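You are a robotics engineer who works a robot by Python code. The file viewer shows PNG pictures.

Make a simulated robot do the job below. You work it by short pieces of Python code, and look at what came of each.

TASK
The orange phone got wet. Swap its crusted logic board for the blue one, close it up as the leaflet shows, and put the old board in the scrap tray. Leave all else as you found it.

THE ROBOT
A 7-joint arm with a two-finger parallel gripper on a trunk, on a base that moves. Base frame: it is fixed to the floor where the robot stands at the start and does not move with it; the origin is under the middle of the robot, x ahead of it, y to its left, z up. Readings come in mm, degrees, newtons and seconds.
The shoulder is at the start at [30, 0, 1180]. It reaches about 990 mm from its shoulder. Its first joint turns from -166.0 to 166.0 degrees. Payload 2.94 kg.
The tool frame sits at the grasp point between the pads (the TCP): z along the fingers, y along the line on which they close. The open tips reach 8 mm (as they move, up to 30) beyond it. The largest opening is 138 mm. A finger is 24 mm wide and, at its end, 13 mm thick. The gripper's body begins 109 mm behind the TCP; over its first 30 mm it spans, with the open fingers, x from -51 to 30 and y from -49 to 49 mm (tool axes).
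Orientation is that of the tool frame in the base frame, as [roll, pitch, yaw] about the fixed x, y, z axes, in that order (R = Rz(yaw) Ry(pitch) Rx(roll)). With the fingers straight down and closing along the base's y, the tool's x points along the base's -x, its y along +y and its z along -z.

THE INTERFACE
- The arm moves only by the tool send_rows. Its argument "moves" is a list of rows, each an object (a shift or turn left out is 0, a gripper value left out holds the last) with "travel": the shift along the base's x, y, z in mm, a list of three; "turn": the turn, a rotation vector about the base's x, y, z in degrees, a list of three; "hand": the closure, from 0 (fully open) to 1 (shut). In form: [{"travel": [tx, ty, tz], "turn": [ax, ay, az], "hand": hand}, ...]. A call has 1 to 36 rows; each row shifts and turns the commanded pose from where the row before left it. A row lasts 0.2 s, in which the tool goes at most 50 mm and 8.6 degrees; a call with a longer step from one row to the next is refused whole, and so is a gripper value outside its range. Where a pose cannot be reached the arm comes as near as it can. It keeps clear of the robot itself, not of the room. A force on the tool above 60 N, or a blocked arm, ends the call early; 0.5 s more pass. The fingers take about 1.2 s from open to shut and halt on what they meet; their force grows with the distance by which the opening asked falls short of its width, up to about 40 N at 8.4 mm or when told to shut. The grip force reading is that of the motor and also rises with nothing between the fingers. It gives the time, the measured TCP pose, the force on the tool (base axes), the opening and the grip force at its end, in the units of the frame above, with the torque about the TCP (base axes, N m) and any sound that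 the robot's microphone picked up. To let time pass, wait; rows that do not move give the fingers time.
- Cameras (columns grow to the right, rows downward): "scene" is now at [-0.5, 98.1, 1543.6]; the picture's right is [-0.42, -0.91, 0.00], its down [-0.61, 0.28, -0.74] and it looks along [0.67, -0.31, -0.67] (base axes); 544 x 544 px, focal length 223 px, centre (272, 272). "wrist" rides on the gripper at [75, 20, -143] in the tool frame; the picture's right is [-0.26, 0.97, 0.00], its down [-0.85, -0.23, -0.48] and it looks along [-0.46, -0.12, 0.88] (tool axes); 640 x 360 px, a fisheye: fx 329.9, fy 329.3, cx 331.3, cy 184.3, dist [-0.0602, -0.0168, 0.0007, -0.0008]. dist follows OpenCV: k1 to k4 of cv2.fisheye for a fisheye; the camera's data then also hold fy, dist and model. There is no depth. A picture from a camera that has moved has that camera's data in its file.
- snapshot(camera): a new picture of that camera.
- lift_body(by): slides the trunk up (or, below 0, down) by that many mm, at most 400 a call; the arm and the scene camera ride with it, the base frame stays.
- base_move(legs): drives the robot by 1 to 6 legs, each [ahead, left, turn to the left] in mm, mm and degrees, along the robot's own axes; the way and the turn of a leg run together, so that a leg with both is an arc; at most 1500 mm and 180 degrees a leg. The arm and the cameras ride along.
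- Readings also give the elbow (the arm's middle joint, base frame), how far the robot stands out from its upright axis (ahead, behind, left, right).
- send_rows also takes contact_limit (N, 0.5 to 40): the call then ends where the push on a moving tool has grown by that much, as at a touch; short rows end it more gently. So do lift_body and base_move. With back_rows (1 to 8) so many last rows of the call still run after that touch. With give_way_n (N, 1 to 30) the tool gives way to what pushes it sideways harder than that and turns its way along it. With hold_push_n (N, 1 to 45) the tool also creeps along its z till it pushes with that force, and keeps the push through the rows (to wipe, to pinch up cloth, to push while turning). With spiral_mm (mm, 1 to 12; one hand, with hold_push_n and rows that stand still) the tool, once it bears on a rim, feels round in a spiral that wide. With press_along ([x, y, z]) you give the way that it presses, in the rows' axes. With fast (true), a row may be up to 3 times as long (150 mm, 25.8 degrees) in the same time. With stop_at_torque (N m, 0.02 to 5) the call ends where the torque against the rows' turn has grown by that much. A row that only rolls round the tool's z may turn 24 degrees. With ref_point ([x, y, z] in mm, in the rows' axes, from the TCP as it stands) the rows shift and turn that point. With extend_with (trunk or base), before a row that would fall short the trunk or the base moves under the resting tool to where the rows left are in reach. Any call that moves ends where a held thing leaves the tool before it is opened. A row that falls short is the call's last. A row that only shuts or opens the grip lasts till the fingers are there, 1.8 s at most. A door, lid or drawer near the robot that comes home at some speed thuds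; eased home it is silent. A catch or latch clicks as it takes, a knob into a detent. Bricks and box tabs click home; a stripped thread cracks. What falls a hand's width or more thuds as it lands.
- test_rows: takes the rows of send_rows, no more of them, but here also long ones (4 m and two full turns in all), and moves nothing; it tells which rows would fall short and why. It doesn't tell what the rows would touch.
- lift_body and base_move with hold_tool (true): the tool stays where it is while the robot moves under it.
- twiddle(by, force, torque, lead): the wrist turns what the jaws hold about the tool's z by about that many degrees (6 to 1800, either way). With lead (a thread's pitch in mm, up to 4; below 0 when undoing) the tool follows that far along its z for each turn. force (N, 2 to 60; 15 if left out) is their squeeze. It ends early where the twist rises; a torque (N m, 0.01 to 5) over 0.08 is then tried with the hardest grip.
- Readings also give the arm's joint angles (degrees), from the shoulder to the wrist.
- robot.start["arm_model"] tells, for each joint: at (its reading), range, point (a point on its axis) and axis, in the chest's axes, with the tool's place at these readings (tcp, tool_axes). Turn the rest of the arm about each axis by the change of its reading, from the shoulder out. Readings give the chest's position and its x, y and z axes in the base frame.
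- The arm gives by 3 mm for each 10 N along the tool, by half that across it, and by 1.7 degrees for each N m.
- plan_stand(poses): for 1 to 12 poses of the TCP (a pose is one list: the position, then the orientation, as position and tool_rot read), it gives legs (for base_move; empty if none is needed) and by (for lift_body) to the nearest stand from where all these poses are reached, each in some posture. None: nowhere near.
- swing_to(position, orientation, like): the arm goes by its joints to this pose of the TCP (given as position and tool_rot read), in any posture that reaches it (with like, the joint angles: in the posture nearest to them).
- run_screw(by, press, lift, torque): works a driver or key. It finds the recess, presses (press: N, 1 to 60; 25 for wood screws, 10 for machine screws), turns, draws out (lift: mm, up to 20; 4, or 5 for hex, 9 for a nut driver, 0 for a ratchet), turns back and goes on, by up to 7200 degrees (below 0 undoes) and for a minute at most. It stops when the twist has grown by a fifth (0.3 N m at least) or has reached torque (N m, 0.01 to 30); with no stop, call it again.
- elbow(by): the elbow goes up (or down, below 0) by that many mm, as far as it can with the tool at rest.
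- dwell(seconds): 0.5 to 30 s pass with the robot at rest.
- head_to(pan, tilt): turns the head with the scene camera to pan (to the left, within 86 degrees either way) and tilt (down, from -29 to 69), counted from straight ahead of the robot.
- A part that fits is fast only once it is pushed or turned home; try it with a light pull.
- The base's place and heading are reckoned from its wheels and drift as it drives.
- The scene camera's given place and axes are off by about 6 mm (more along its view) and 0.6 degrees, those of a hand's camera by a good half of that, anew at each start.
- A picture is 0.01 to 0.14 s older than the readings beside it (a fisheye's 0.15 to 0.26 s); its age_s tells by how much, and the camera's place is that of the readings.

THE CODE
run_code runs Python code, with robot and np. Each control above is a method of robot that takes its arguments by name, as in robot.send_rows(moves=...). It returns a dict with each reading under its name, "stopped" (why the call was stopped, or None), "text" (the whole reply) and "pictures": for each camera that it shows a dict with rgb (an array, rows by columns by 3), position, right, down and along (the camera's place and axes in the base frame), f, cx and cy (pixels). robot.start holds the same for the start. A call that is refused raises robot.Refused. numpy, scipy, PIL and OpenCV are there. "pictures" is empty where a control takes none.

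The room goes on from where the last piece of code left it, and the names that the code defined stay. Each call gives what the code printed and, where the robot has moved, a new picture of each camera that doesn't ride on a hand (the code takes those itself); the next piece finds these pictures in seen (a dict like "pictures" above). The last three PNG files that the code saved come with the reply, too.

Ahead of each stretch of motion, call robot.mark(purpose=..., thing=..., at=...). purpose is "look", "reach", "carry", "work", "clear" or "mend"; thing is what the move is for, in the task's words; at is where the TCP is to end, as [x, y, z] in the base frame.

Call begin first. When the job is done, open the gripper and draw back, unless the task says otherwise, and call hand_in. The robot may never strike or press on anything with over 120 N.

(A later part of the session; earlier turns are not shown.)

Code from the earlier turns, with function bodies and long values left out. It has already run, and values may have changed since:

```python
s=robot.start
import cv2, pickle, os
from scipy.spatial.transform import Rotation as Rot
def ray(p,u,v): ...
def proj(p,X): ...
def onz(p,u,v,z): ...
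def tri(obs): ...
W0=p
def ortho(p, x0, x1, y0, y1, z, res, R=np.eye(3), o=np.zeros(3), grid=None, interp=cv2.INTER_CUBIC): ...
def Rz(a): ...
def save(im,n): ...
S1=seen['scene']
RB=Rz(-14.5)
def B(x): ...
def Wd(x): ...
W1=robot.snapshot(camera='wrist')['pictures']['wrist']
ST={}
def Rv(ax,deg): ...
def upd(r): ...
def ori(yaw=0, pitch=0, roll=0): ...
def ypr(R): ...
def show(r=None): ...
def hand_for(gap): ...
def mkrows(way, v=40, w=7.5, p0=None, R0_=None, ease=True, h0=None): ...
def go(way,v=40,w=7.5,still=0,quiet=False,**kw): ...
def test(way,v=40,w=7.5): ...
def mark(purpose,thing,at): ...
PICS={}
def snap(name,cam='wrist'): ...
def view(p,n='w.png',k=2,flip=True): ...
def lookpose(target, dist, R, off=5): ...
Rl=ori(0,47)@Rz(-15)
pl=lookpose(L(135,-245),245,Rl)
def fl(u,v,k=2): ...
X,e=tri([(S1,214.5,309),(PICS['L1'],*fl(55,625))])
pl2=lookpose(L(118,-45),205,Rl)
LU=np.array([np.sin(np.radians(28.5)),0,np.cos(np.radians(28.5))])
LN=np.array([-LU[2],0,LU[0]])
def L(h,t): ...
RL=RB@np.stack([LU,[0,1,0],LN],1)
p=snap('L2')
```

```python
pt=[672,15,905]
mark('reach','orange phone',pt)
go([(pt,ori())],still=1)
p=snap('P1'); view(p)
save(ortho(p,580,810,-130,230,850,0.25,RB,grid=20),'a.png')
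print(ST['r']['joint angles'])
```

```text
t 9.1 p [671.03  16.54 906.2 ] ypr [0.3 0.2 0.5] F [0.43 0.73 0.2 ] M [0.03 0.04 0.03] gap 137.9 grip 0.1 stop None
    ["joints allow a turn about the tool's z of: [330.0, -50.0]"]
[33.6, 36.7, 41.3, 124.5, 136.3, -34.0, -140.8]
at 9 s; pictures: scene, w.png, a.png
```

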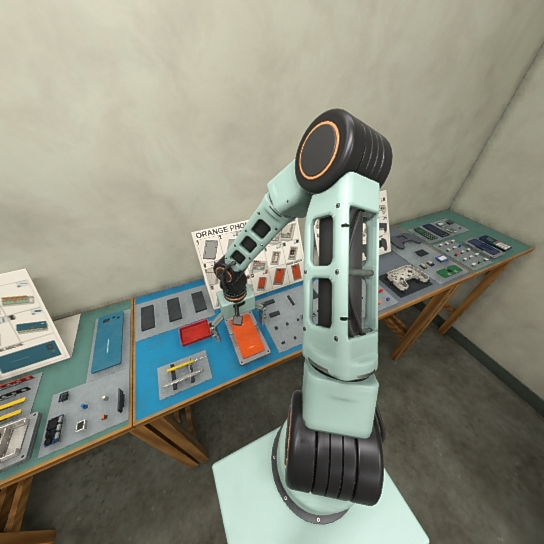

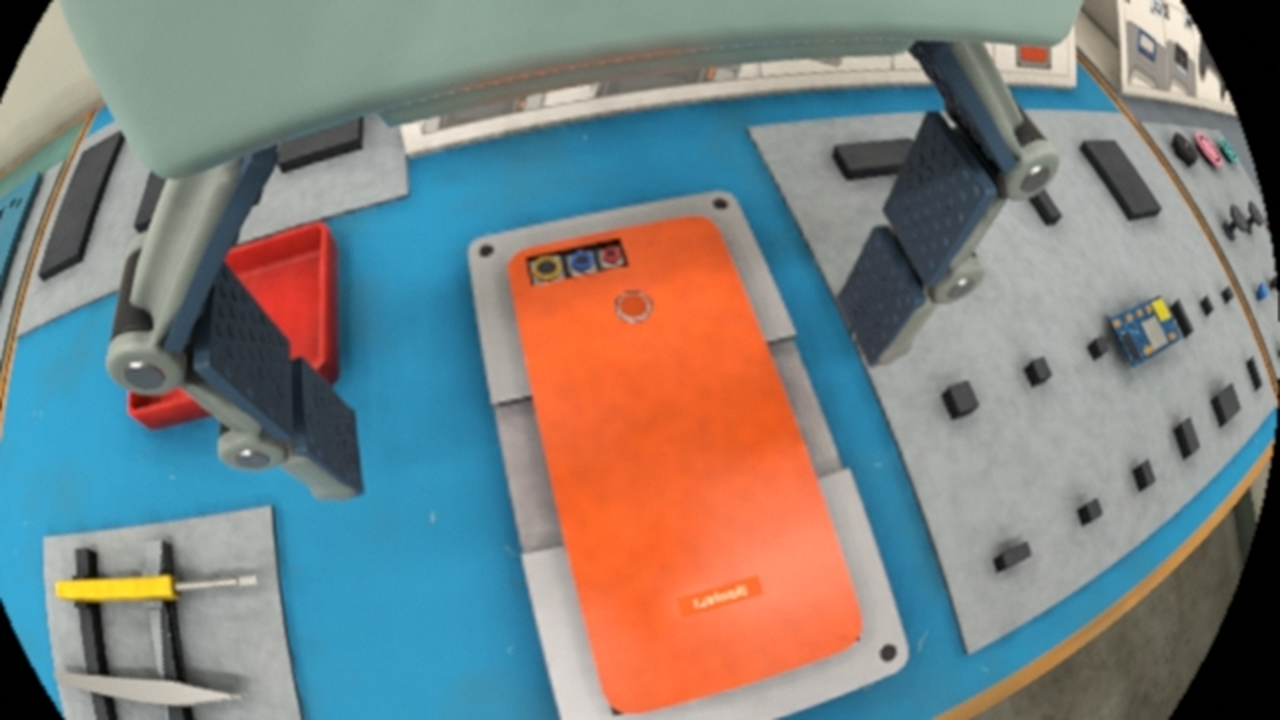

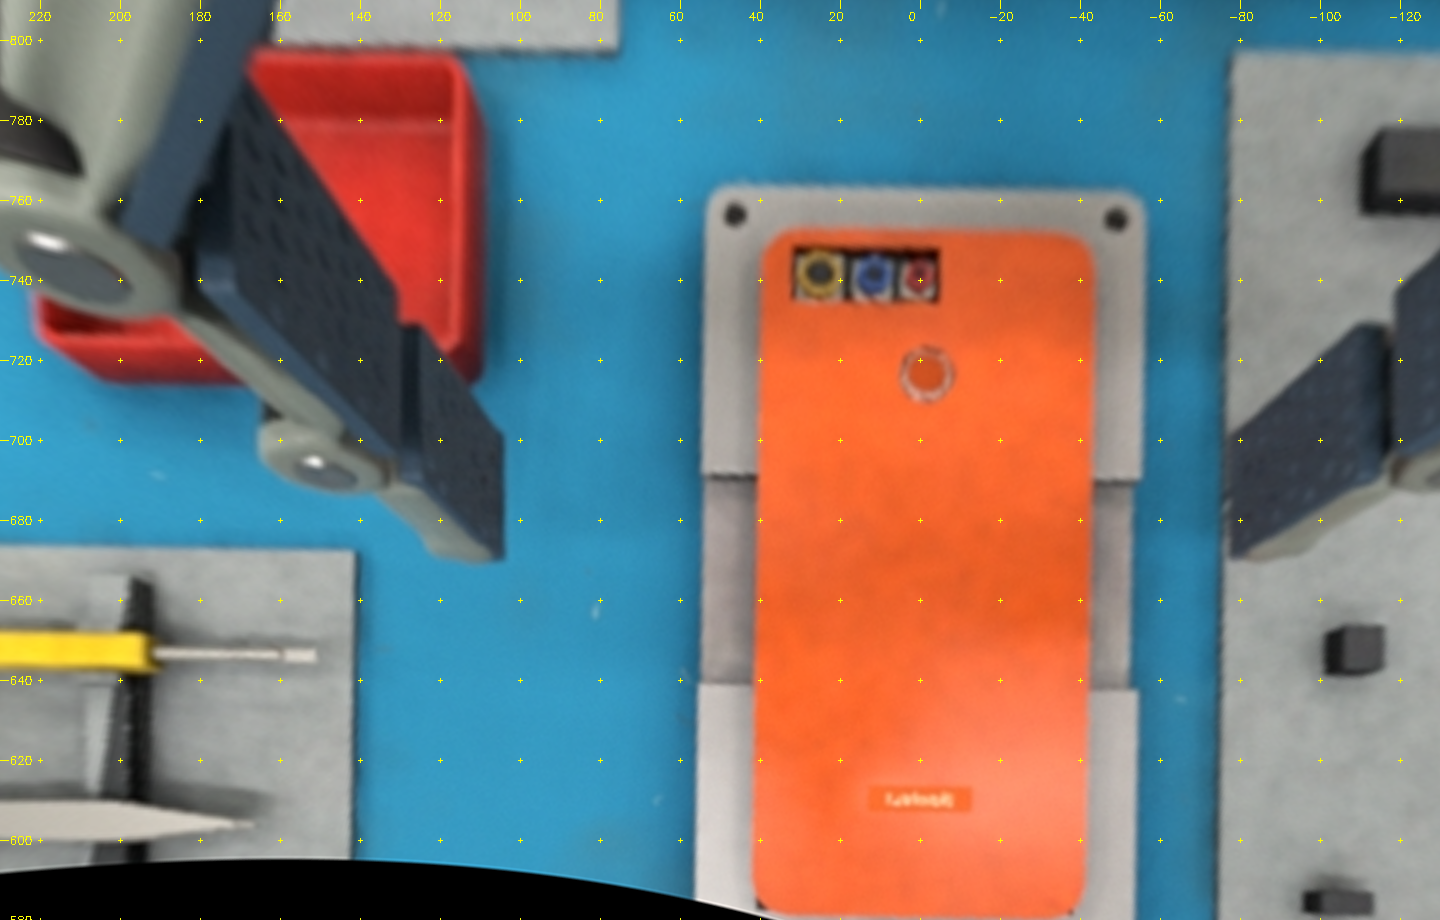

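```python
lib2='''
def crop(p,u0,v0,u1,v1,k=8,pts=None,step=10,gamma=1.0):
    # raw pixel coordinates, shown turned by 180 degrees, with ticks
    us=np.arange(u1,u0,-1./k); vs=np.arange(v1,v0,-1./k)
    U,V=np.meshgrid(us,vs)
    im=cv2.remap(p['rgb'],U.astype(np.float32),V.astype(np.float32),cv2.INTER_CUBIC)
    if gamma!=1: im=(255*(im/255.)**gamma).astype(np.uint8)
    im=im.copy()
    for u in np.arange(np.ceil(u0/step)*step,u1,step):
        c=int(round((u1-u)*k)); cv2.line(im,(c,0),(c,8),(255,255,0),1); cv2.putText(im,'%d'%u,(c-12,20),0,0.4,(255,255,0),1)
    for v in np.arange(np.ceil(v0/step)*step,v1,step):
        c=int(round((v1-v)*k)); cv2.line(im,(0,c),(8,c),(255,255,0),1); cv2.putText(im,'%d'%v,(10,c+4),0,0.4,(255,255,0),1)
    if pts is not None:
        for u,v in pts: cv2.drawMarker(im,(int(round((u1-u)*k)),int(round((v1-v)*k))),(0,255,0),cv2.MARKER_CROSS,9,1)
    return im
def tool2w(p,X): return (np.asarray(X,float)@p['tR'].T+p['tp'])@RB.T
'''
exec(lib2)
p=PICS['P1']
for n in ('P1','L1','L2'):
    q=PICS[n]; print(q['tR'].T@(B(q['position'])-q['tp']), q['tR'].T@B(q['along']), q['tR'].T@B(q['right']))
pts=proj(p,tool2w(p,[[x,y,z] for x in(-12,12) for y in(-69,69) for z in (8,-8,-24)]))
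q=PICS['L1']
a=crop(p,440,95,520,195,8,pts,gamma=0.7); b=crop(p,160,160,240,260,8,pts,gamma=0.7)
save(np.hstack([a,b]),'a.png')
a=crop(q,440,95,520,195,8,pts,gamma=0.7); b=crop(q,160,160,240,260,8,pts,gamma=0.7)
save(np.hstack([a,b]),'b.png')
save(crop(p,170,0,420,275,4),'c.png')
```

```text
[  75.22   19.64 -143.7 ] [-0.46 -0.12  0.88] [-0.26  0.97 -0.  ]
[  73.75   19.29 -144.57] [-0.46 -0.12  0.88] [-0.26  0.97 -0.  ]
[  75.47   20.13 -145.22] [-0.46 -0.12  0.88] [-0.26  0.96 -0.  ]
at 9 s; pictures: a.png, b.png, c.png
```

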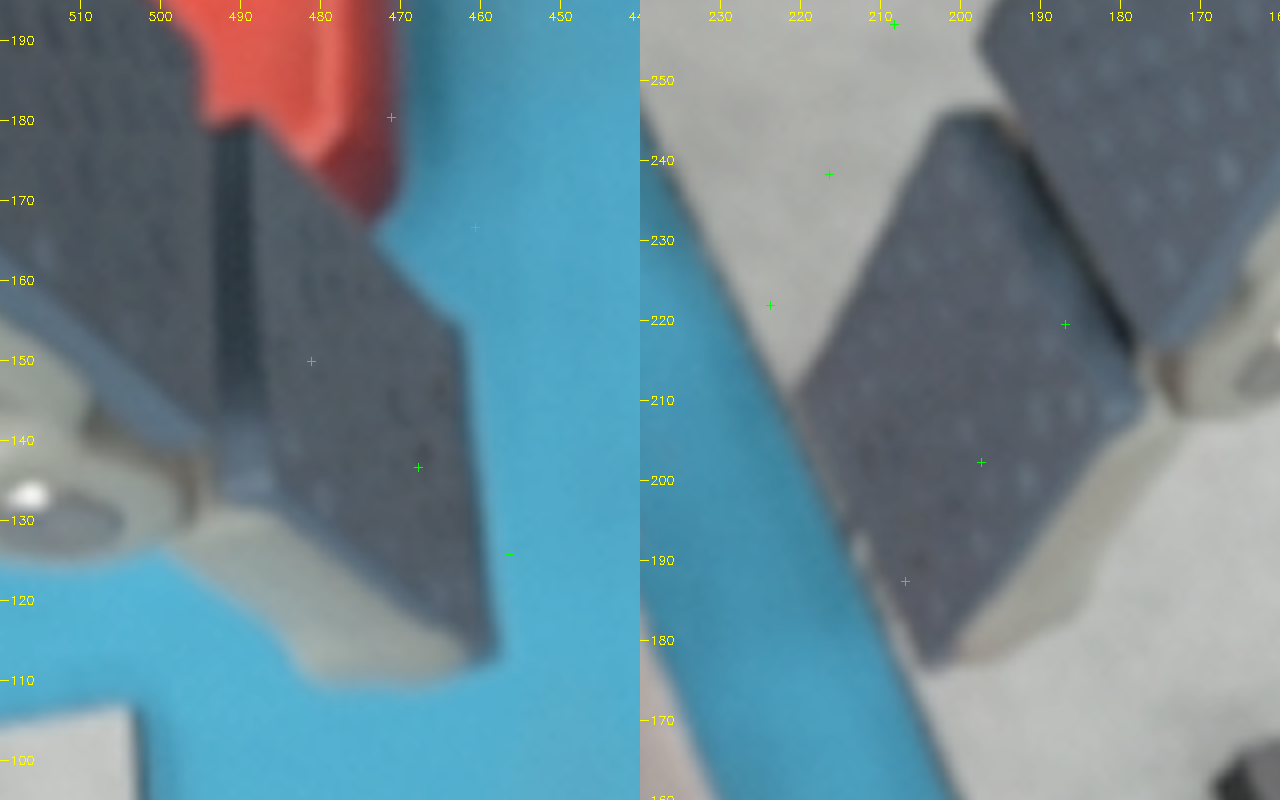

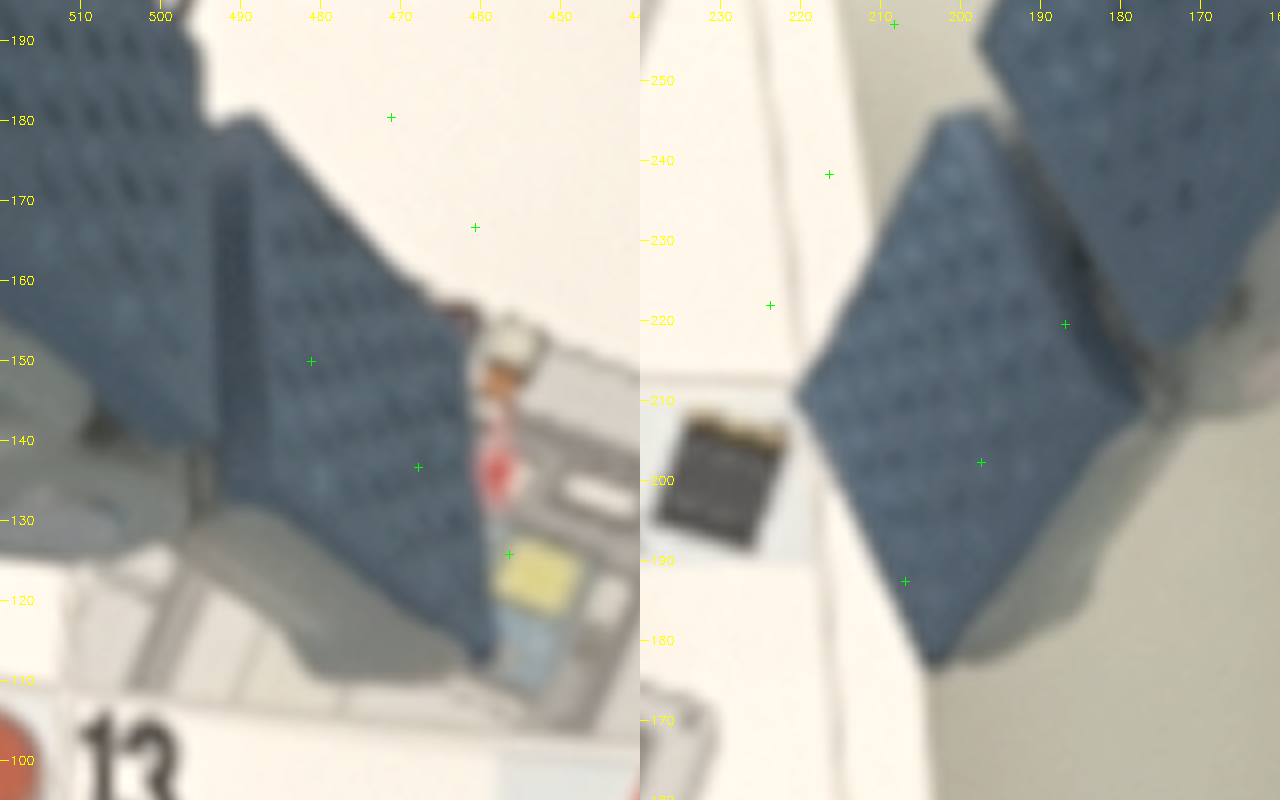

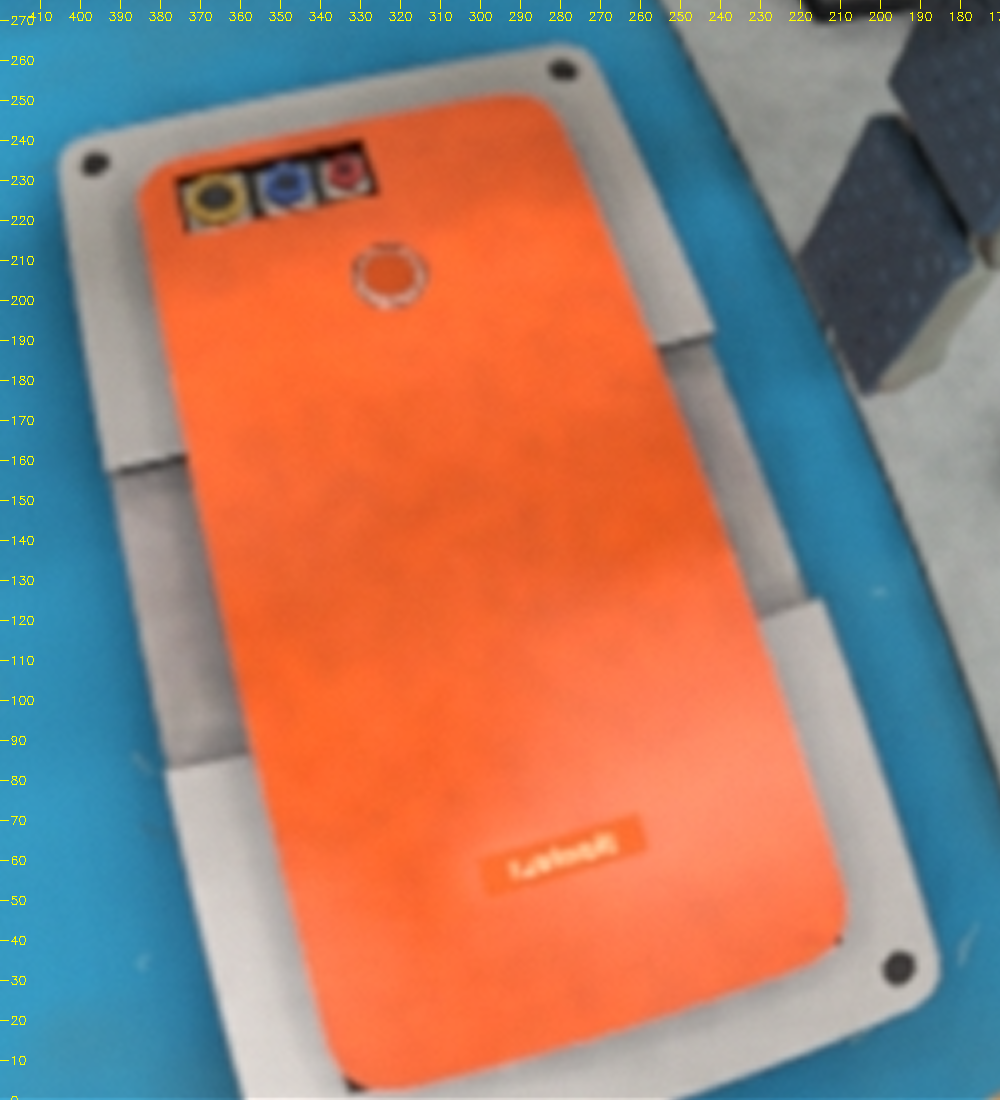

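```python
r=robot.snapshot(camera='wrist'); print(r.keys())
q=r['pictures']['wrist']; print(repr(q['position']),PICS['P1']['position'],q['along'].tolist(),q['right'].tolist())
upd(robot.dwell(seconds=0.5)); show()
q=snap('P1b'); print(q['position'], q['tR'].T@(B(q['position'])-q['tp']), (q['tR'].T@B(q['along'])).tolist(), (q['tR'].T@B(q['right'])).tolist())
Rw=Rot.from_euler('xyz',[-180,0,180],degrees=True).as_matrix()
print(Rw.T@(W0['position']-np.array(s['position'])),(Rw.T@W0['along']).tolist(),(Rw.T@W0['right']).tolist())
Rw=Rot.from_euler('xyz',[-180,0.1,165.2],degrees=True).as_matrix()
print(Rw.T@(W1['position']-np.array([363.3,-391.1,1036.4])),(Rw.T@W1['along']).tolist(),(Rw.T@W1['right']).tolist())
print(np.abs(q['rgb'].astype(float)-PICS['P1']['rgb']).mean())
```

```text
dict_keys(['stopped', 'text', 'taken', 'pictures'])
array([ 584.9, -115.6, 1049.8]) [ 584.9 -115.6 1049.8] [0.4212, -0.2252, -0.8785] [0.4891, 0.8722, 0.0109]
t 9.7 p [671.03  16.54 906.1 ] ypr [0.3 0.2 0.5] F [0.07 0.12 0.6 ] M [-0.02 -0.01  0.01] gap 137.9 grip 0.0 stop None
    ['mean force: [0.22, -0.05, 0.28]']
[ 584.9 -115.6 1049.7] [  75.22   19.64 -143.7 ] [-0.46050424315842575, -0.12267157896477786, 0.8790757963607996] [-0.2601136070181111, 0.9656529195954396, -0.0015653500665810556]
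[  73.8   19.7 -144.7] [-0.4604, -0.12569999999999984, 0.8788] [-0.2629999999999999, 0.9648, 0.00019999999999988186]
[  75.56   18.76 -144.13] [-0.45798172585191527, -0.12320572252906013, 0.8804006694237534] [-0.2608326458499455, 0.9654588573007177, -0.0006447623664748934]
5.717158564814815
at 10 s; pictures: scene
```

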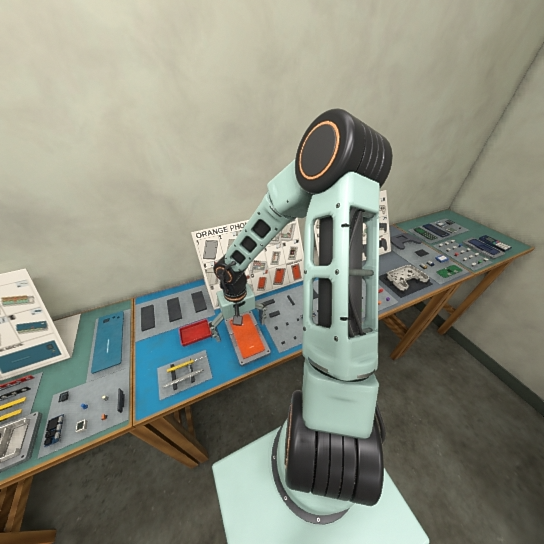

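```python
W1['tp']=B([363.3,-391.1,1036.4]);W1['tR']=RB.T@Rw;PICS['W1']=W1
save(crop(W1,520,130,600,200,10),'a.png')
save(crop(W1,290,160,520,320,5),'b.png')
save(crop(PICS['P1'],0,20,190,300,4),'c.png')
```

```text
at 10 s; pictures: a.png, b.png, c.png
```

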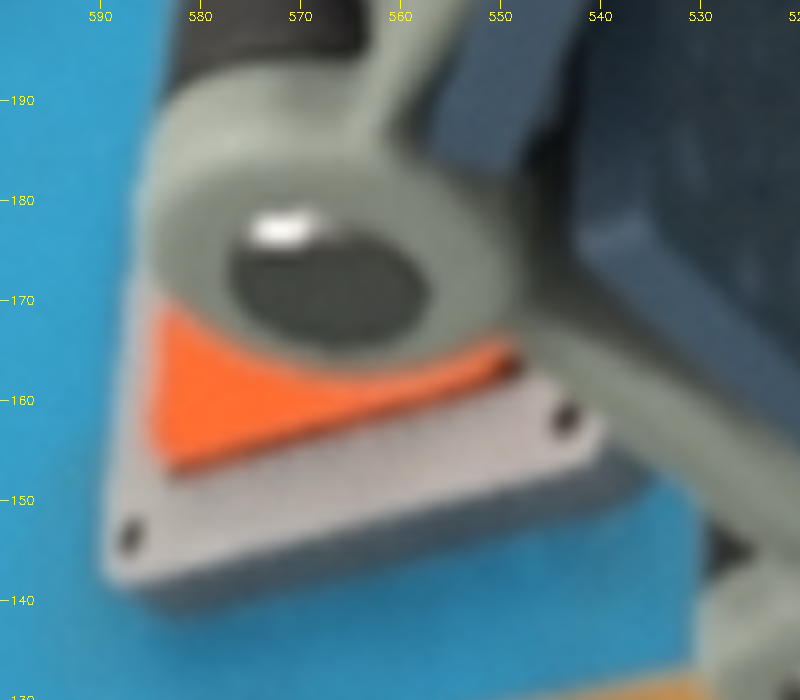

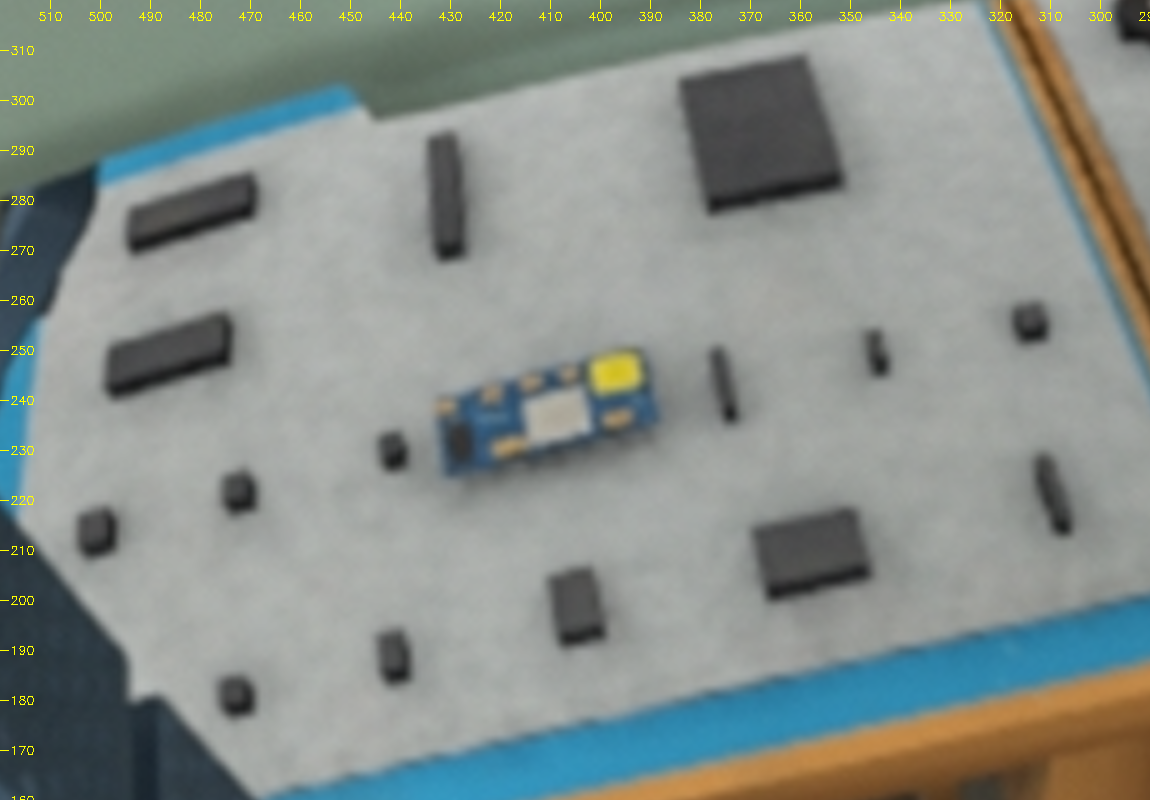

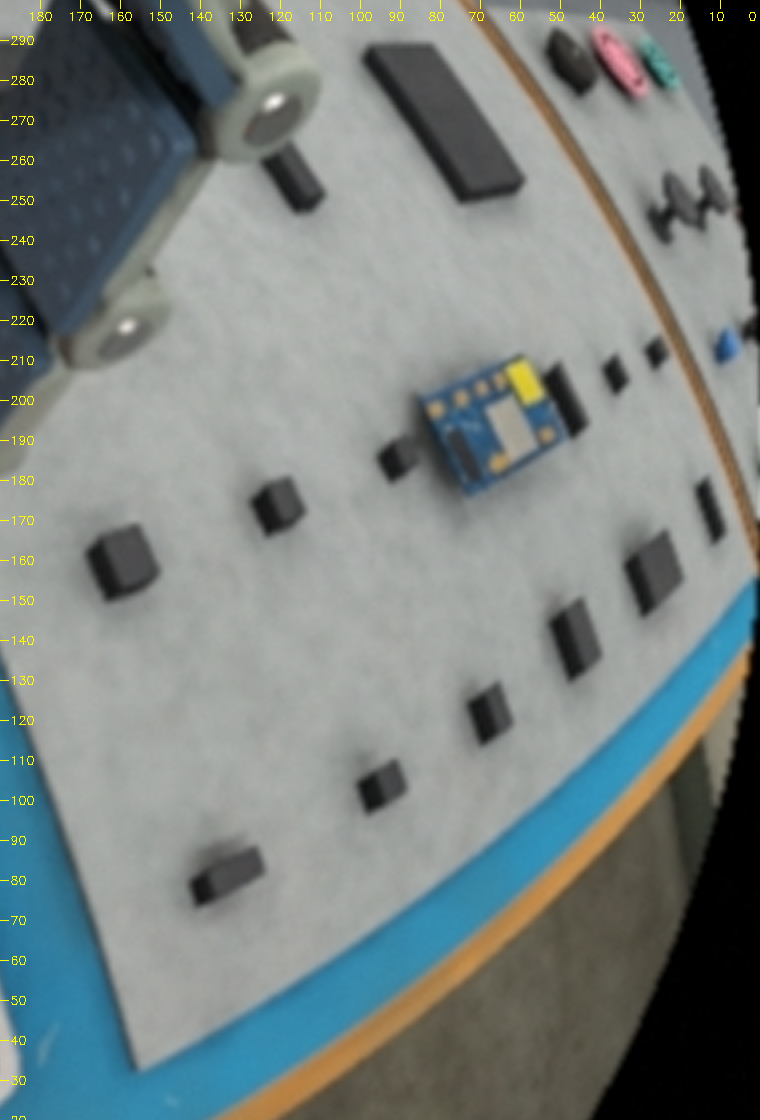

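```python
P1=PICS['P1']
for n,a,b in [('screwNR',(543.4,158.2),(195.3,33.2)),('yellow',(396.8,245.6),(58.7,204.5)),('chip',(408.5,236.7),(62,192.7)),('pad1',(430.8,238.6),(81,197.6)),('pad5',(418.3,230.8),(65.5,184.2)),('pad6',(396.5,236.5),(53.2,191.2)),('bat corner',(384,304.5),(95.5,289)),('bat corner2',(358.8,308.5),(82,289))]:
    X,e=tri([(W1,*a),(P1,*b)]);print(n,B(X),e)
```

```text
screwNR [575.41 -42.53 860.54] [0.8, 1.7]
yellow [ 648.41 -257.43  859.07] [0.7, 0.9]
chip [ 639.12 -240.61  858.4 ] [0.7, 0.9]
pad1 [ 651.43 -212.19  858.55] [0.7, 1.0]
pad5 [ 633.33 -227.03  858.55] [0.8, 1.1]
pad6 [ 633.4  -255.51  859.07] [0.8, 1.0]
bat corner [ 759.92 -292.72  858.9 ] [0.4, 0.5]
bat corner2 [ 761.34 -331.7   855.89] [0.1, 0.2]
at 10 s; pictures: none, as the robot has not moved
```

```python
lib3='''
def arc(p1,e1,h=None,n=6,lift=0,p0=None,e0=None):
    p0=ST['p'] if p0 is None else np.array(p0,float); e0=ypr(ST['R']) if e0 is None else np.array(e0,float); p1=np.array(p1,float); e1=np.array(e1,float)
    return [(p0+(p1-p0)*u+np.array([0,0,lift*np.sin(np.pi*u)]),ori(*(e0+(e1-e0)*u)),h) for u in np.linspace(0,1,n+1)[1:]]
'''
exec(lib3)
way=arc([662,-5,898],[-90,45,0])
test(way)
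mark('look','back cover edge',[662,-5,898])
go(way,still=1)
p=snap('P2'); view(p)
print(ST['r']['joint angles'])
```

```text
every row is in reach
t 13.0 p [661.45  -7.53 898.3 ] ypr [-90.4  45.   -0.2] F [ 1.26  0.74 -0.2 ] M [ 0.02 -0.03 -0.03] gap 137.9 grip 0.0 stop None
    ["joints allow a turn about the tool's z of: [220.0, -160.0]"]
[-31.2, 45.3, -6.5, 116.0, 133.8, -52.3, -24.2]
at 13 s; pictures: scene, w.png
```

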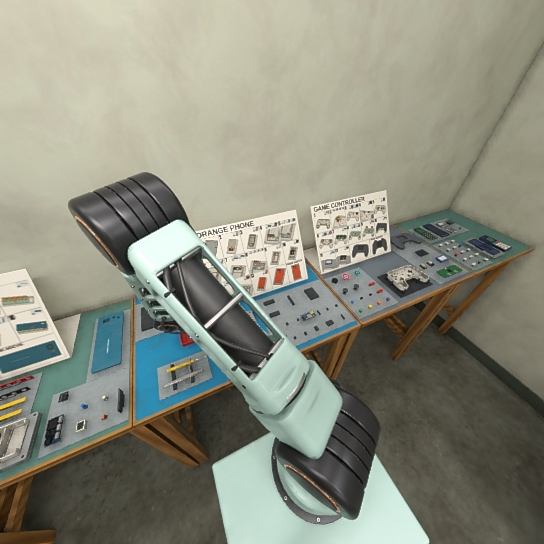

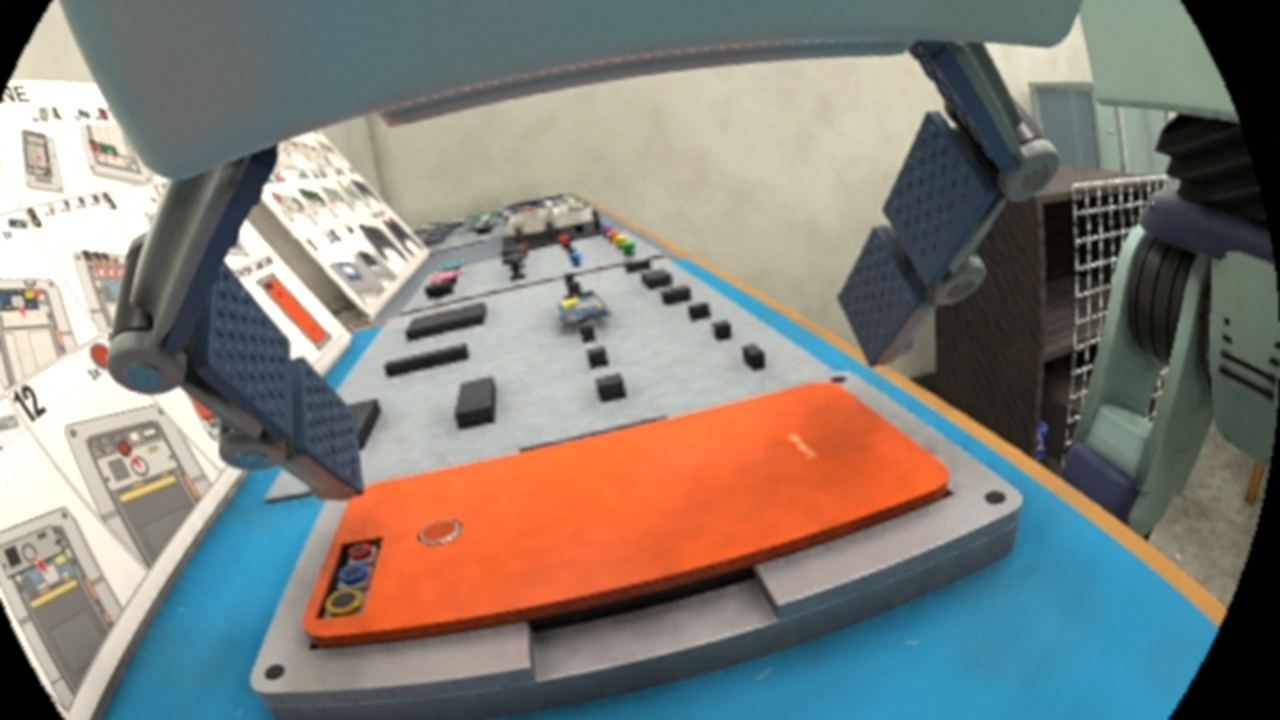

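```python
P2=PICS['P2']
save(crop(P2,340,0,525,125,7,gamma=0.75),'a.png')
save(crop(P2,120,30,300,180,6,gamma=0.75),'b.png')
save(crop(P2,250,135,460,235,6,gamma=0.75),'c.png')
```

```text
at 13 s; pictures: a.png, b.png, c.png
```

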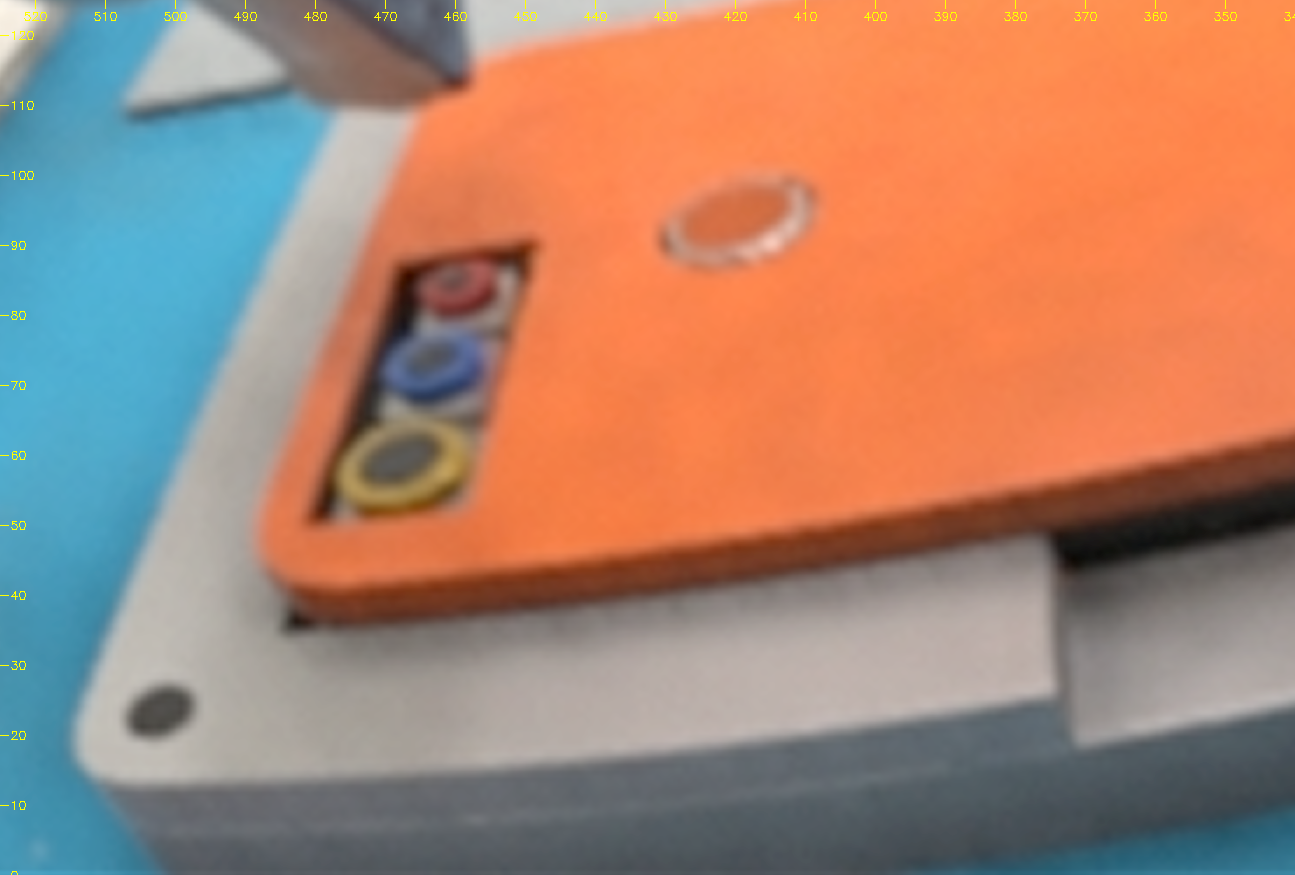

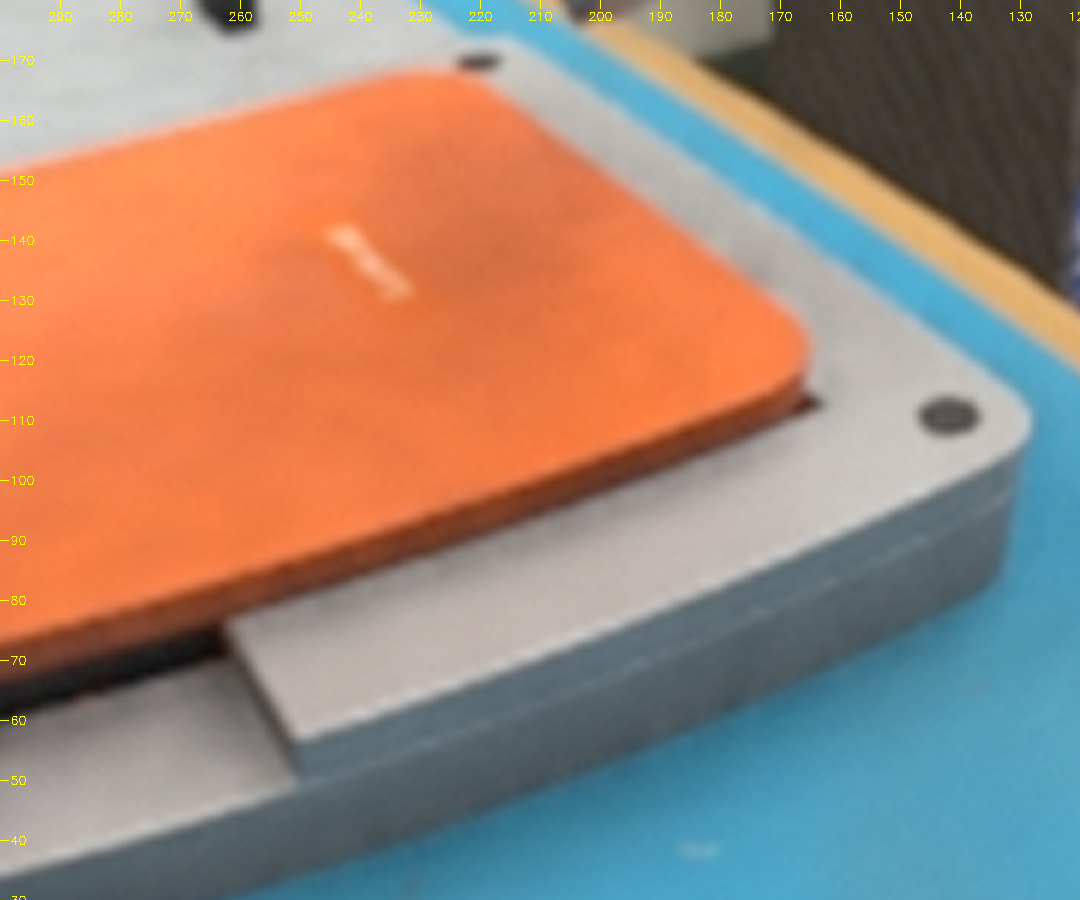

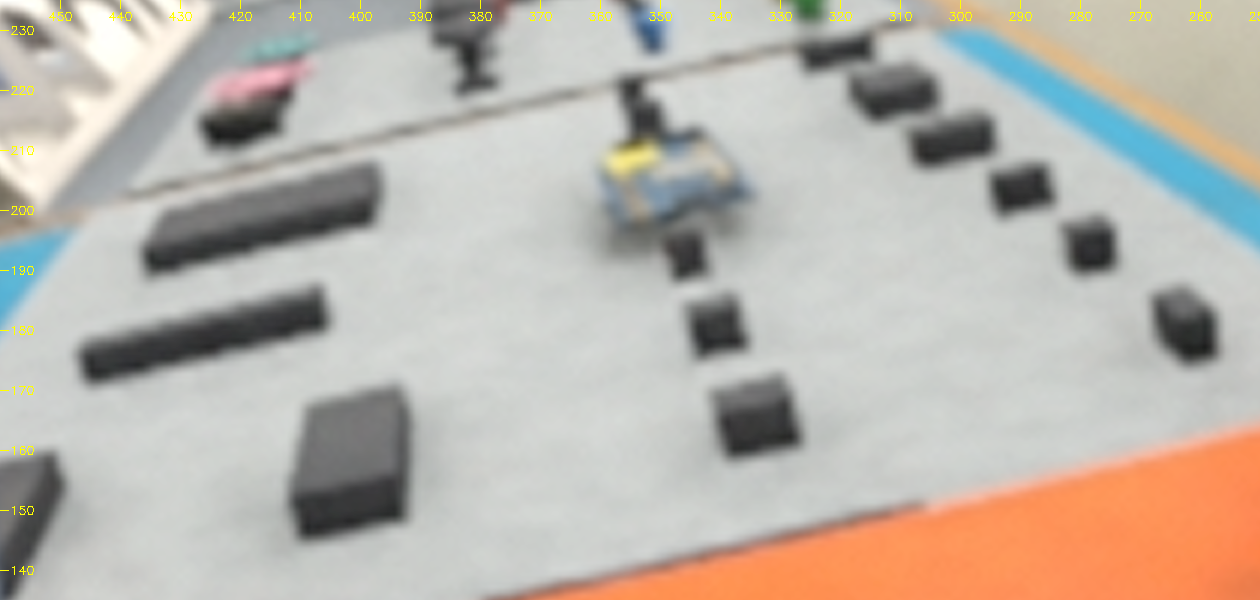

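```python
from scipy.optimize import least_squares
def blob(p,u,v,r=6,dark=True,ch=None):
    im=p['rgb'].astype(float); g=im.mean(2) if ch is None else im@np.array(ch,float)
    for _ in range(4):
        u0,v0=int(round(u)),int(round(v)); R_=int(r)+1
        vs,us=np.mgrid[max(v0-R_,0):min(v0+R_+1,360),max(u0-R_,0):min(u0+R_+1,640)]
        w=g[vs,us]*(-1 if dark else 1); m=np.hypot(us-u,vs-v)<=r
        lo=np.percentile(w[m],30); hi=np.percentile(w[m],98); w=np.clip((w-lo)/(hi-lo)-0.3,0,0.5)*m
        u,v=(w*us).sum()/w.sum(),(w*vs).sum()/w.sum()
    return round(u,2),round(v,2)
PICS['W0']=dict(W0)
OBS={}
OBS['P1']=dict(sFL=blob(P1,396.2,234,5.5),sFR=blob(P1,279.3,257.7,5),sNR=blob(P1,195.3,33.2,6.5),sens=(322.6,206),yl=(366,226),bl=(348.3,229.7),rl=(334,232.5),gFL=(393.7,157.6),gNL=(378.3,82.6),logo=(279.3,61),wFL=(375.7,231.3),wNL=(374,216.7),wFR=(329.5,240),wNR=(325.5,226.7),scr=(384.5,34.3),byel=(58.7,204.5),chip=(62,192.7),pad1=(81,197.6),pad5=(65.5,184.2),pad6=(53.2,191.2),matFL=(265,296))
OBS['P2']=dict(sFL=blob(P2,502.2,23.4,7),sNL=blob(P2,142,110.6,7),sNR=(220.3,169.7),sens=(419.6,93.6),yl=(468.2,59.4),bl=(463.3,73.6),rl=(460,84.8),gFL=(374.2,25.6),gNL=(250,56.7),logo=(238.7,136.5),wFL=(480.7,50.3),wNL=(457.8,52.7),wFR=(468.5,87.5),wNR=(448,90.6),scr=(183.7,38.3),byel=(354.6,208.6),matFL=(507.3,109.3))
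OBS['W1']=dict(sNR=(543.4,158.2),sNL=(587,146.3),byel=(396.8,245.6),chip=(408.5,236.7),pad1=(430.8,238.6),pad5=(418.3,230.8),pad6=(396.5,236.5))
# leaflet matches between L1, L2, P2 through rectified views
def rect_match(pa,pb,R,o,x0,x1,y0,y1,z,res,win=24,maxd=25,thr=0.88,step=40):
    A=cv2.cvtColor(ortho(pa,x0,x1,y0,y1,z,res,R,o),cv2.COLOR_RGB2GRAY); Bm=cv2.cvtColor(ortho(pb,x0,x1,y0,y1,z,res,R,o),cv2.COLOR_RGB2GRAY)
    A=cv2.GaussianBlur(A,(0,0),1.2);Bm=cv2.GaussianBlur(Bm,(0,0),1.2)
    cs=cv2.goodFeaturesToTrack(A,150,0.05,step,blockSize=15); out=[]
    for c,r_ in cs[:,0].astype(int):
        m=win+maxd
        if r_<m or c<m or r_>=A.shape[0]-m or c>=A.shape[1]-m: continue
        T=A[r_-win:r_+win+1,c-win:c+win+1]
        if T.min()<3: continue
        C=cv2.matchTemplate(Bm[r_-m:r_+m+1,c-m:c+m+1],T,cv2.TM_CCOEFF_NORMED); _,mx,_,(j,i)=cv2.minMaxLoc(C)
        if mx<thr or min(i,j)==0 or max(i,j)==2*maxd: continue
        di=0.5*(C[i-1,j]-C[i+1,j])/(C[i-1,j]-2*mx+C[i+1,j]); dj=0.5*(C[i,j-1]-C[i,j+1])/(C[i,j-1]-2*mx+C[i,j+1])
        Xa=R@np.array([x1-r_*res,y1-c*res,z])+o; Xb=R@np.array([x1-(r_+i+di-maxd)*res,y1-(c+j+dj-maxd)*res,z])+o
        out.append((proj(pa,Xa),proj(pb,Xb),mx,Xb-Xa))
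    return out
for a,b in (('L2','L1'),('L2','P2')):
    mm=rect_match(PICS[a],PICS[b],RL,Wd(L(0,0)),-20,300,-380,100,0,0.5,maxd=30)
    print(a,b,len(mm)); 
    for m in mm: print(m[0],m[1],round(m[2],2),m[3])
```

```text
L2 L1 61
[364.91 109.38] [565.22 111.62] 0.95 [ 0.41  2.24 -0.29]
[235.73  97.26] [501.1   90.89] 0.98 [0.99 3.8  0.02]
[477.53 226.05] [602.99 191.05] 0.97 [-0.43 -0.22 -0.67]
[ 84.27 218.88] [310.79 195.96] 0.97 [1.78 5.43 0.67]
[290.68  93.03] [532.33  94.76] 0.98 [0.9  3.21 0.12]
[319.29 164.39] [543.8  145.96] 0.95 [ 0.54  2.47 -0.17]
[467.3  264.17] [596.52 217.69] 0.98 [-0.42 -0.61 -0.47]
[ 62.24 173.87] [279.78 143.23] 0.99 [2.2  7.05 0.67]
[457.    51.97] [598.67  80.79] 0.97 [ 0.16  1.59 -0.44]
[167.73 100.89] [447.95  82.87] 0.99 [1.42 4.88 0.29]
[ 50.82 216.01] [235.85 196.8 ] 0.98 [2.13 6.87 0.62]
[419.86  96.05] [586.08 106.48] 0.9 [ 0.27  1.7  -0.29]
[205.86 320.05] [436.   285.02] 0.92 [0.76 1.88 0.48]
[324.79  30.91] [547.14  55.98] 0.96 [0.92 3.26 0.13]
[139.12  30.93] [413.36  13.11] 0.91 [2.76 6.64 1.86]
[ 71.4  126.61] [308.76  88.74] 0.95 [2.26 7.26 0.67]
[209.78 274.04] [457.3 237.4] 0.91 [0.78 2.55 0.22]
[ 51.39 131.  ] [262.31  90.61] 0.96 [2.59 8.13 0.87]
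[442.21 185.45] [592.24 163.46] 0.97 [-0.11  0.82 -0.57]
[233.53 276.95] [475.97 237.17] 0.99 [0.61 2.1  0.12]
[117.45 163.71] [383.25 134.35] 0.99 [1.55 5.23 0.35]
[106.12 219.84] [350.54 194.43] 0.99 [1.55 4.96 0.47]
[351.55  70.37] [559.58  85.14] 0.97 [ 0.48  2.36 -0.23]
[ 60.64 115.57] [286.05  73.88] 0.98 [2.53 8.07 0.79]
[202.57 300.94] [441.01 265.54] 0.99 [0.81 2.28 0.4 ]
[ 42.52 120.82] [239.74  76.67] 0.97 [2.68 8.49 0.85]
[111.75 115.59] [381.18  85.21] 1.0 [1.9  6.26 0.49]
[87.62 80.4 ] [341.14  42.56] 0.99 [2.41 7.25 0.96]
[166.18  71.32] [446.39  56.95] 1.0 [1.62 5.41 0.39]
[111.1  186.26] [368.96 157.46] 0.99 [1.53 5.2  0.33]
[ 80.73 107.64] [328.78  69.56] 0.99 [2.2  7.21 0.6 ]
[ 77.76 261.7 ] [275.44 249.8 ] 0.98 [1.73 5.15 0.7 ]
[ 84.46 297.32] [266.28 293.32] 0.98 [1.57 4.37 0.79]
[197.89  81.19] [474.29  72.24] 0.99 [1.32 4.58 0.25]
[119.34  87.42] [392.4  59.4] 1.0 [2.   6.32 0.65]
[161.95 156.33] [438.51 130.92] 0.97 [1.37 4.6  0.31]
[367.57 156.79] [565.02 142.46] 0.97 [ 0.21  1.87 -0.48]
[108.36 253.89] [339.65 233.16] 0.93 [1.46 4.38 0.59]
[221.63  17.7 ] [488.29  26.52] 1.0 [1.46 4.77 0.4 ]
[131.63 146.29] [405.27 118.53] 0.99 [1.56 5.26 0.36]
[403.69  40.39] [579.43  70.08] 0.96 [ 0.39  2.33 -0.38]
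[304.11 121.82] [538.4  116.04] 0.97 [0.81 2.79 0.16]
[ 52.33 184.76] [252.14 156.97] 0.97 [2.26 7.04 0.79]
[357.26  25.52] [560.78  56.13] 0.91 [ 0.71  2.85 -0.05]
[257.62  48.22] [513.77  57.82] 0.99 [1.12 4.09 0.1 ]
[ 73.87 293.96] [244.66 292.52] 0.98 [1.71 4.69 0.88]
[437.85  27.99] [591.37  64.72] 0.9 [ 0.41  2.04 -0.21]
[ 36.11 133.84] [221.01  92.22] 0.91 [2.81 8.84 0.94]
[293.86  36.73] [532.8   55.52] 0.98 [1.01 3.72 0.08]
[477.25  33.89] [605.03  70.27] 0.99 [ 0.08  1.2  -0.41]
[ 67.66 152.05] [296.81 117.41] 0.99 [2.09 6.87 0.56]
[ 95.42 196.34] [340.15 168.89] 1.0 [1.71 5.49 0.52]
[ 95.66 258.01] [314.25 240.59] 0.99 [1.43 4.54 0.45]
[ 96.92 290.71] [296.81 280.92] 0.99 [1.44 3.87 0.78]
[435.1  123.62] [591.16 124.  ] 0.95 [-0.1   1.   -0.64]
[ 62.88 203.21] [271.21 179.31] 0.99 [2.13 6.59 0.77]
[ 97.03 233.82] [329.03 211.6 ] 0.95 [1.6 5.1 0.5]
[103.   137.85] [365.39 106.41] 0.99 [1.85 5.93 0.56]
[ 51.81 153.58] [259.62 118.06] 0.98 [2.4  7.71 0.72]
[ 69.57 243.2 ] [267.54 228.3 ] 0.97 [1.84 5.61 0.69]
[151.38 125.28] [430.19 101.71] 0.99 [1.49 4.88 0.4 ]
L2 P2 0
at 13 s; pictures: none, as the robot has not moved
```

```python
mm=rect_match(PICS['L2'],PICS['L1'],RL,Wd(L(0,0)),-20,300,-380,100,0,0.5,maxd=30)
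OBS['L1']={};OBS['L2']={}
for i,m in enumerate(mm[::2]):
    OBS['L2']['lf%d'%i]=tuple(m[0]);OBS['L1']['lf%d'%i]=tuple(m[1])
lib4='''
def camR(p):
    M=np.stack([p['right'],p['down'],p['along']],1); U,_,Vt=np.linalg.svd(M); return U@Vt
def withpose(p,R,c):
    q=dict(p); q['position']=c; q['right'],q['down'],q['along']=R[:,0],R[:,1],R[:,2]; return q
def corr(p,he,d=None):
    R=camR(p); c=p['position']+R@he[3:6]; R=R@Rot.from_rotvec(np.radians(he[:3])).as_matrix()
    if d is not None:
        c=c+d[3:]; R=Rot.from_rotvec(np.radians(d[:3])).as_matrix()@R
    return withpose(p,R,c)
def BA(OBS,sp=0.3,sa=0.06,spx=0.4,planes=(),verbose=True,he0=None):
    ims=list(OBS); names=sorted({k for i in ims for k in OBS[i] if sum(k in OBS[j] for j in ims)>=2})
    X0=np.array([tri([(PICS[i],*OBS[i][k]) for i in ims if k in OBS[i]])[0] for k in names])
    idx={k:i for i,k in enumerate(names)}
    data=[([idx[k] for k in OBS[i] if k in idx],np.array([OBS[i][k] for k in OBS[i] if k in idx])) for i in ims]
    def res(x,parts=False):
        he=x[:6];D=x[6:6+6*len(ims)].reshape(-1,6);X=x[6+6*len(ims):].reshape(-1,3)
        r=[he[:3]/0.35,he[3:]/3.5,(D[:,:3]/sa).ravel(),(D[:,3:]/sp).ravel()];pp=[]
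        for i,n in enumerate(ims):
            e=proj(corr(PICS[n],he,D[i]),X[data[i][0]])-data[i][1]; r.append(e.ravel()/spx); pp.append(e)
        for pl in planes:
            z=X[[idx[k] for k in pl if k in idx],2]; r.append((z-z.mean())/0.05)
        return pp if parts else np.concatenate(r)
    sol=least_squares(res,np.concatenate([np.zeros(6+6*len(ims)),X0.ravel()]),loss='soft_l1',f_scale=2.5)
    x=sol.x; he=x[:6];D=x[6:6+6*len(ims)].reshape(-1,6);X=x[6+6*len(ims):].reshape(-1,3)
    cov=np.linalg.inv(sol.jac.T@sol.jac)
    if verbose:
        print('he',he,'sd',np.sqrt(np.diag(cov))[:6],'cost',sol.cost)
        for i,n in enumerate(ims): e=res(x,True)[i]; print(n,D[i],'rms',np.sqrt((e**2).mean()).round(2),'max',np.abs(e).max().round(2))
    return he,dict(zip(ims,D)),{k:B(X[i]) for k,i in idx.items()}
'''
exec(lib4)
planes=[('sFL','sNL','sNR','gFL','gNL'),('wFL','wNL','wFR','wNR','logo'),('pad1','pad5','pad6')]
for sp,sa in((0.05,0.01),(0.7,0.12)):
    he,D,PT=BA(OBS,sp,sa,planes=planes)
    for k,v in PT.items():
        if not k.startswith('lf'): print(k,v,end='; ')
    print()
    q=corr(P1,he)
    for uv,y in (((458,113),69),((462.3,154),69),((203.5,176.5),-69),((220.7,210.3),-69)):
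        d=P1['tR'].T@B(ray(q,*uv)); c=P1['tR'].T@(B(q['position'])-P1['tp']); print(c+d*(y-c[1])/d[1],end=' ')
    print(c)
```

```text
he [ 0.41  0.28 -0.06 -4.74  5.19  2.03] sd [0.09 0.07 0.04 1.77 2.6  2.55] cost 132.13650310353404
P1 [-0.   -0.   -0.01  0.01 -0.01  0.01] rms 0.49 max 1.21
P2 [ 0.    0.    0.01 -0.   -0.   -0.  ] rms 1.13 max 4.67
W1 [ 0.    0.    0.   -0.01  0.01 -0.01] rms 0.23 max 0.55
L1 [ 0.01 -0.01 -0.01  0.03 -0.01  0.01] rms 0.33 max 0.82
L2 [-0.01  0.01  0.   -0.03  0.01 -0.01] rms 0.25 max 0.71
bl [732.79   8.69 866.27]; byel [ 650.14 -260.59  859.49]; chip [ 642.24 -244.14  857.52]; gFL [690.7   48.74 860.47]; gNL [640.33  49.73 860.45]; logo [611.88  -1.54 866.18]; matFL [797.66 -82.09 850.49]; pad1 [ 654.37 -215.63  857.9 ]; pad5 [ 636.31 -230.54  857.9 ]; pad6 [ 636.64 -259.14  857.91]; rl [732.36  -1.39 866.57]; sFL [751.25  40.39 860.49]; sNL [579.44  45.21 860.47]; sNR [577.32 -46.66 860.47]; scr [613.71  61.73 844.51]; sens [709.64  -3.32 866.02]; wFL [739.34  26.81 866.2 ]; wFR [738.44  -6.27 866.21]; wNL [726.94  27.72 866.21]; wNR [726.1   -5.84 866.2 ]; yl [733.2   21.17 866.51]; 
[12.2 69.  16.7] [-12.71  69.    17.11] [ 17.87 -69.     1.12] [ -4.61 -69.     2.52] [  71.12   13.62 -144.38]
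he [ 0.35  0.24  0.03 -4.66  5.46  1.87] sd [0.15 0.13 0.13 1.95 2.73 2.65] cost 38.356250487144
P1 [-0.05 -0.09 -0.38  0.48 -0.1   0.57] rms 0.23 max 0.67
P2 [ 0.05  0.12  0.86 -0.19  0.06 -0.06] rms 0.21 max 0.45
W1 [ 0.    0.11 -0.02 -0.27  0.04 -0.5 ] rms 0.1 max 0.2
L1 [ 0.15  0.01 -0.09  0.28 -0.12 -0.03] rms 0.1 max 0.63
L2 [-0.15 -0.02  0.05 -0.28  0.12  0.03] rms 0.09 max 0.58
bl [735.37   7.29 865.18]; byel [ 650.04 -261.68  859.02]; chip [ 641.18 -245.02  858.22]; gFL [691.95  48.34 860.36]; gNL [641.47  49.23 860.35]; logo [613.14  -2.39 865.28]; matFL [803.25 -86.47 847.77]; pad1 [ 653.54 -216.62  858.55]; pad5 [ 635.36 -231.42  858.55]; pad6 [ 635.5  -259.98  858.55]; rl [735.    -2.92 865.47]; sFL [753.18  39.72 860.37]; sNL [579.9   43.39 860.36]; sNR [577.96 -47.22 860.37]; scr [615.07  61.55 845.72]; sens [711.78  -4.63 865.26]; wFL [741.8   25.77 865.28]; wFR [741.13  -7.76 865.28]; wNL [729.18  26.67 865.29]; wNR [728.57  -7.3  865.28]; yl [735.7   19.94 865.41]; 
[11.68 69.   16.6 ] [-13.33  69.    17.12] [ 17.73 -69.     0.66] [ -4.7  -69.     1.97] [  70.94   13.66 -144.65]
at 13 s; pictures: none, as the robot has not moved
```

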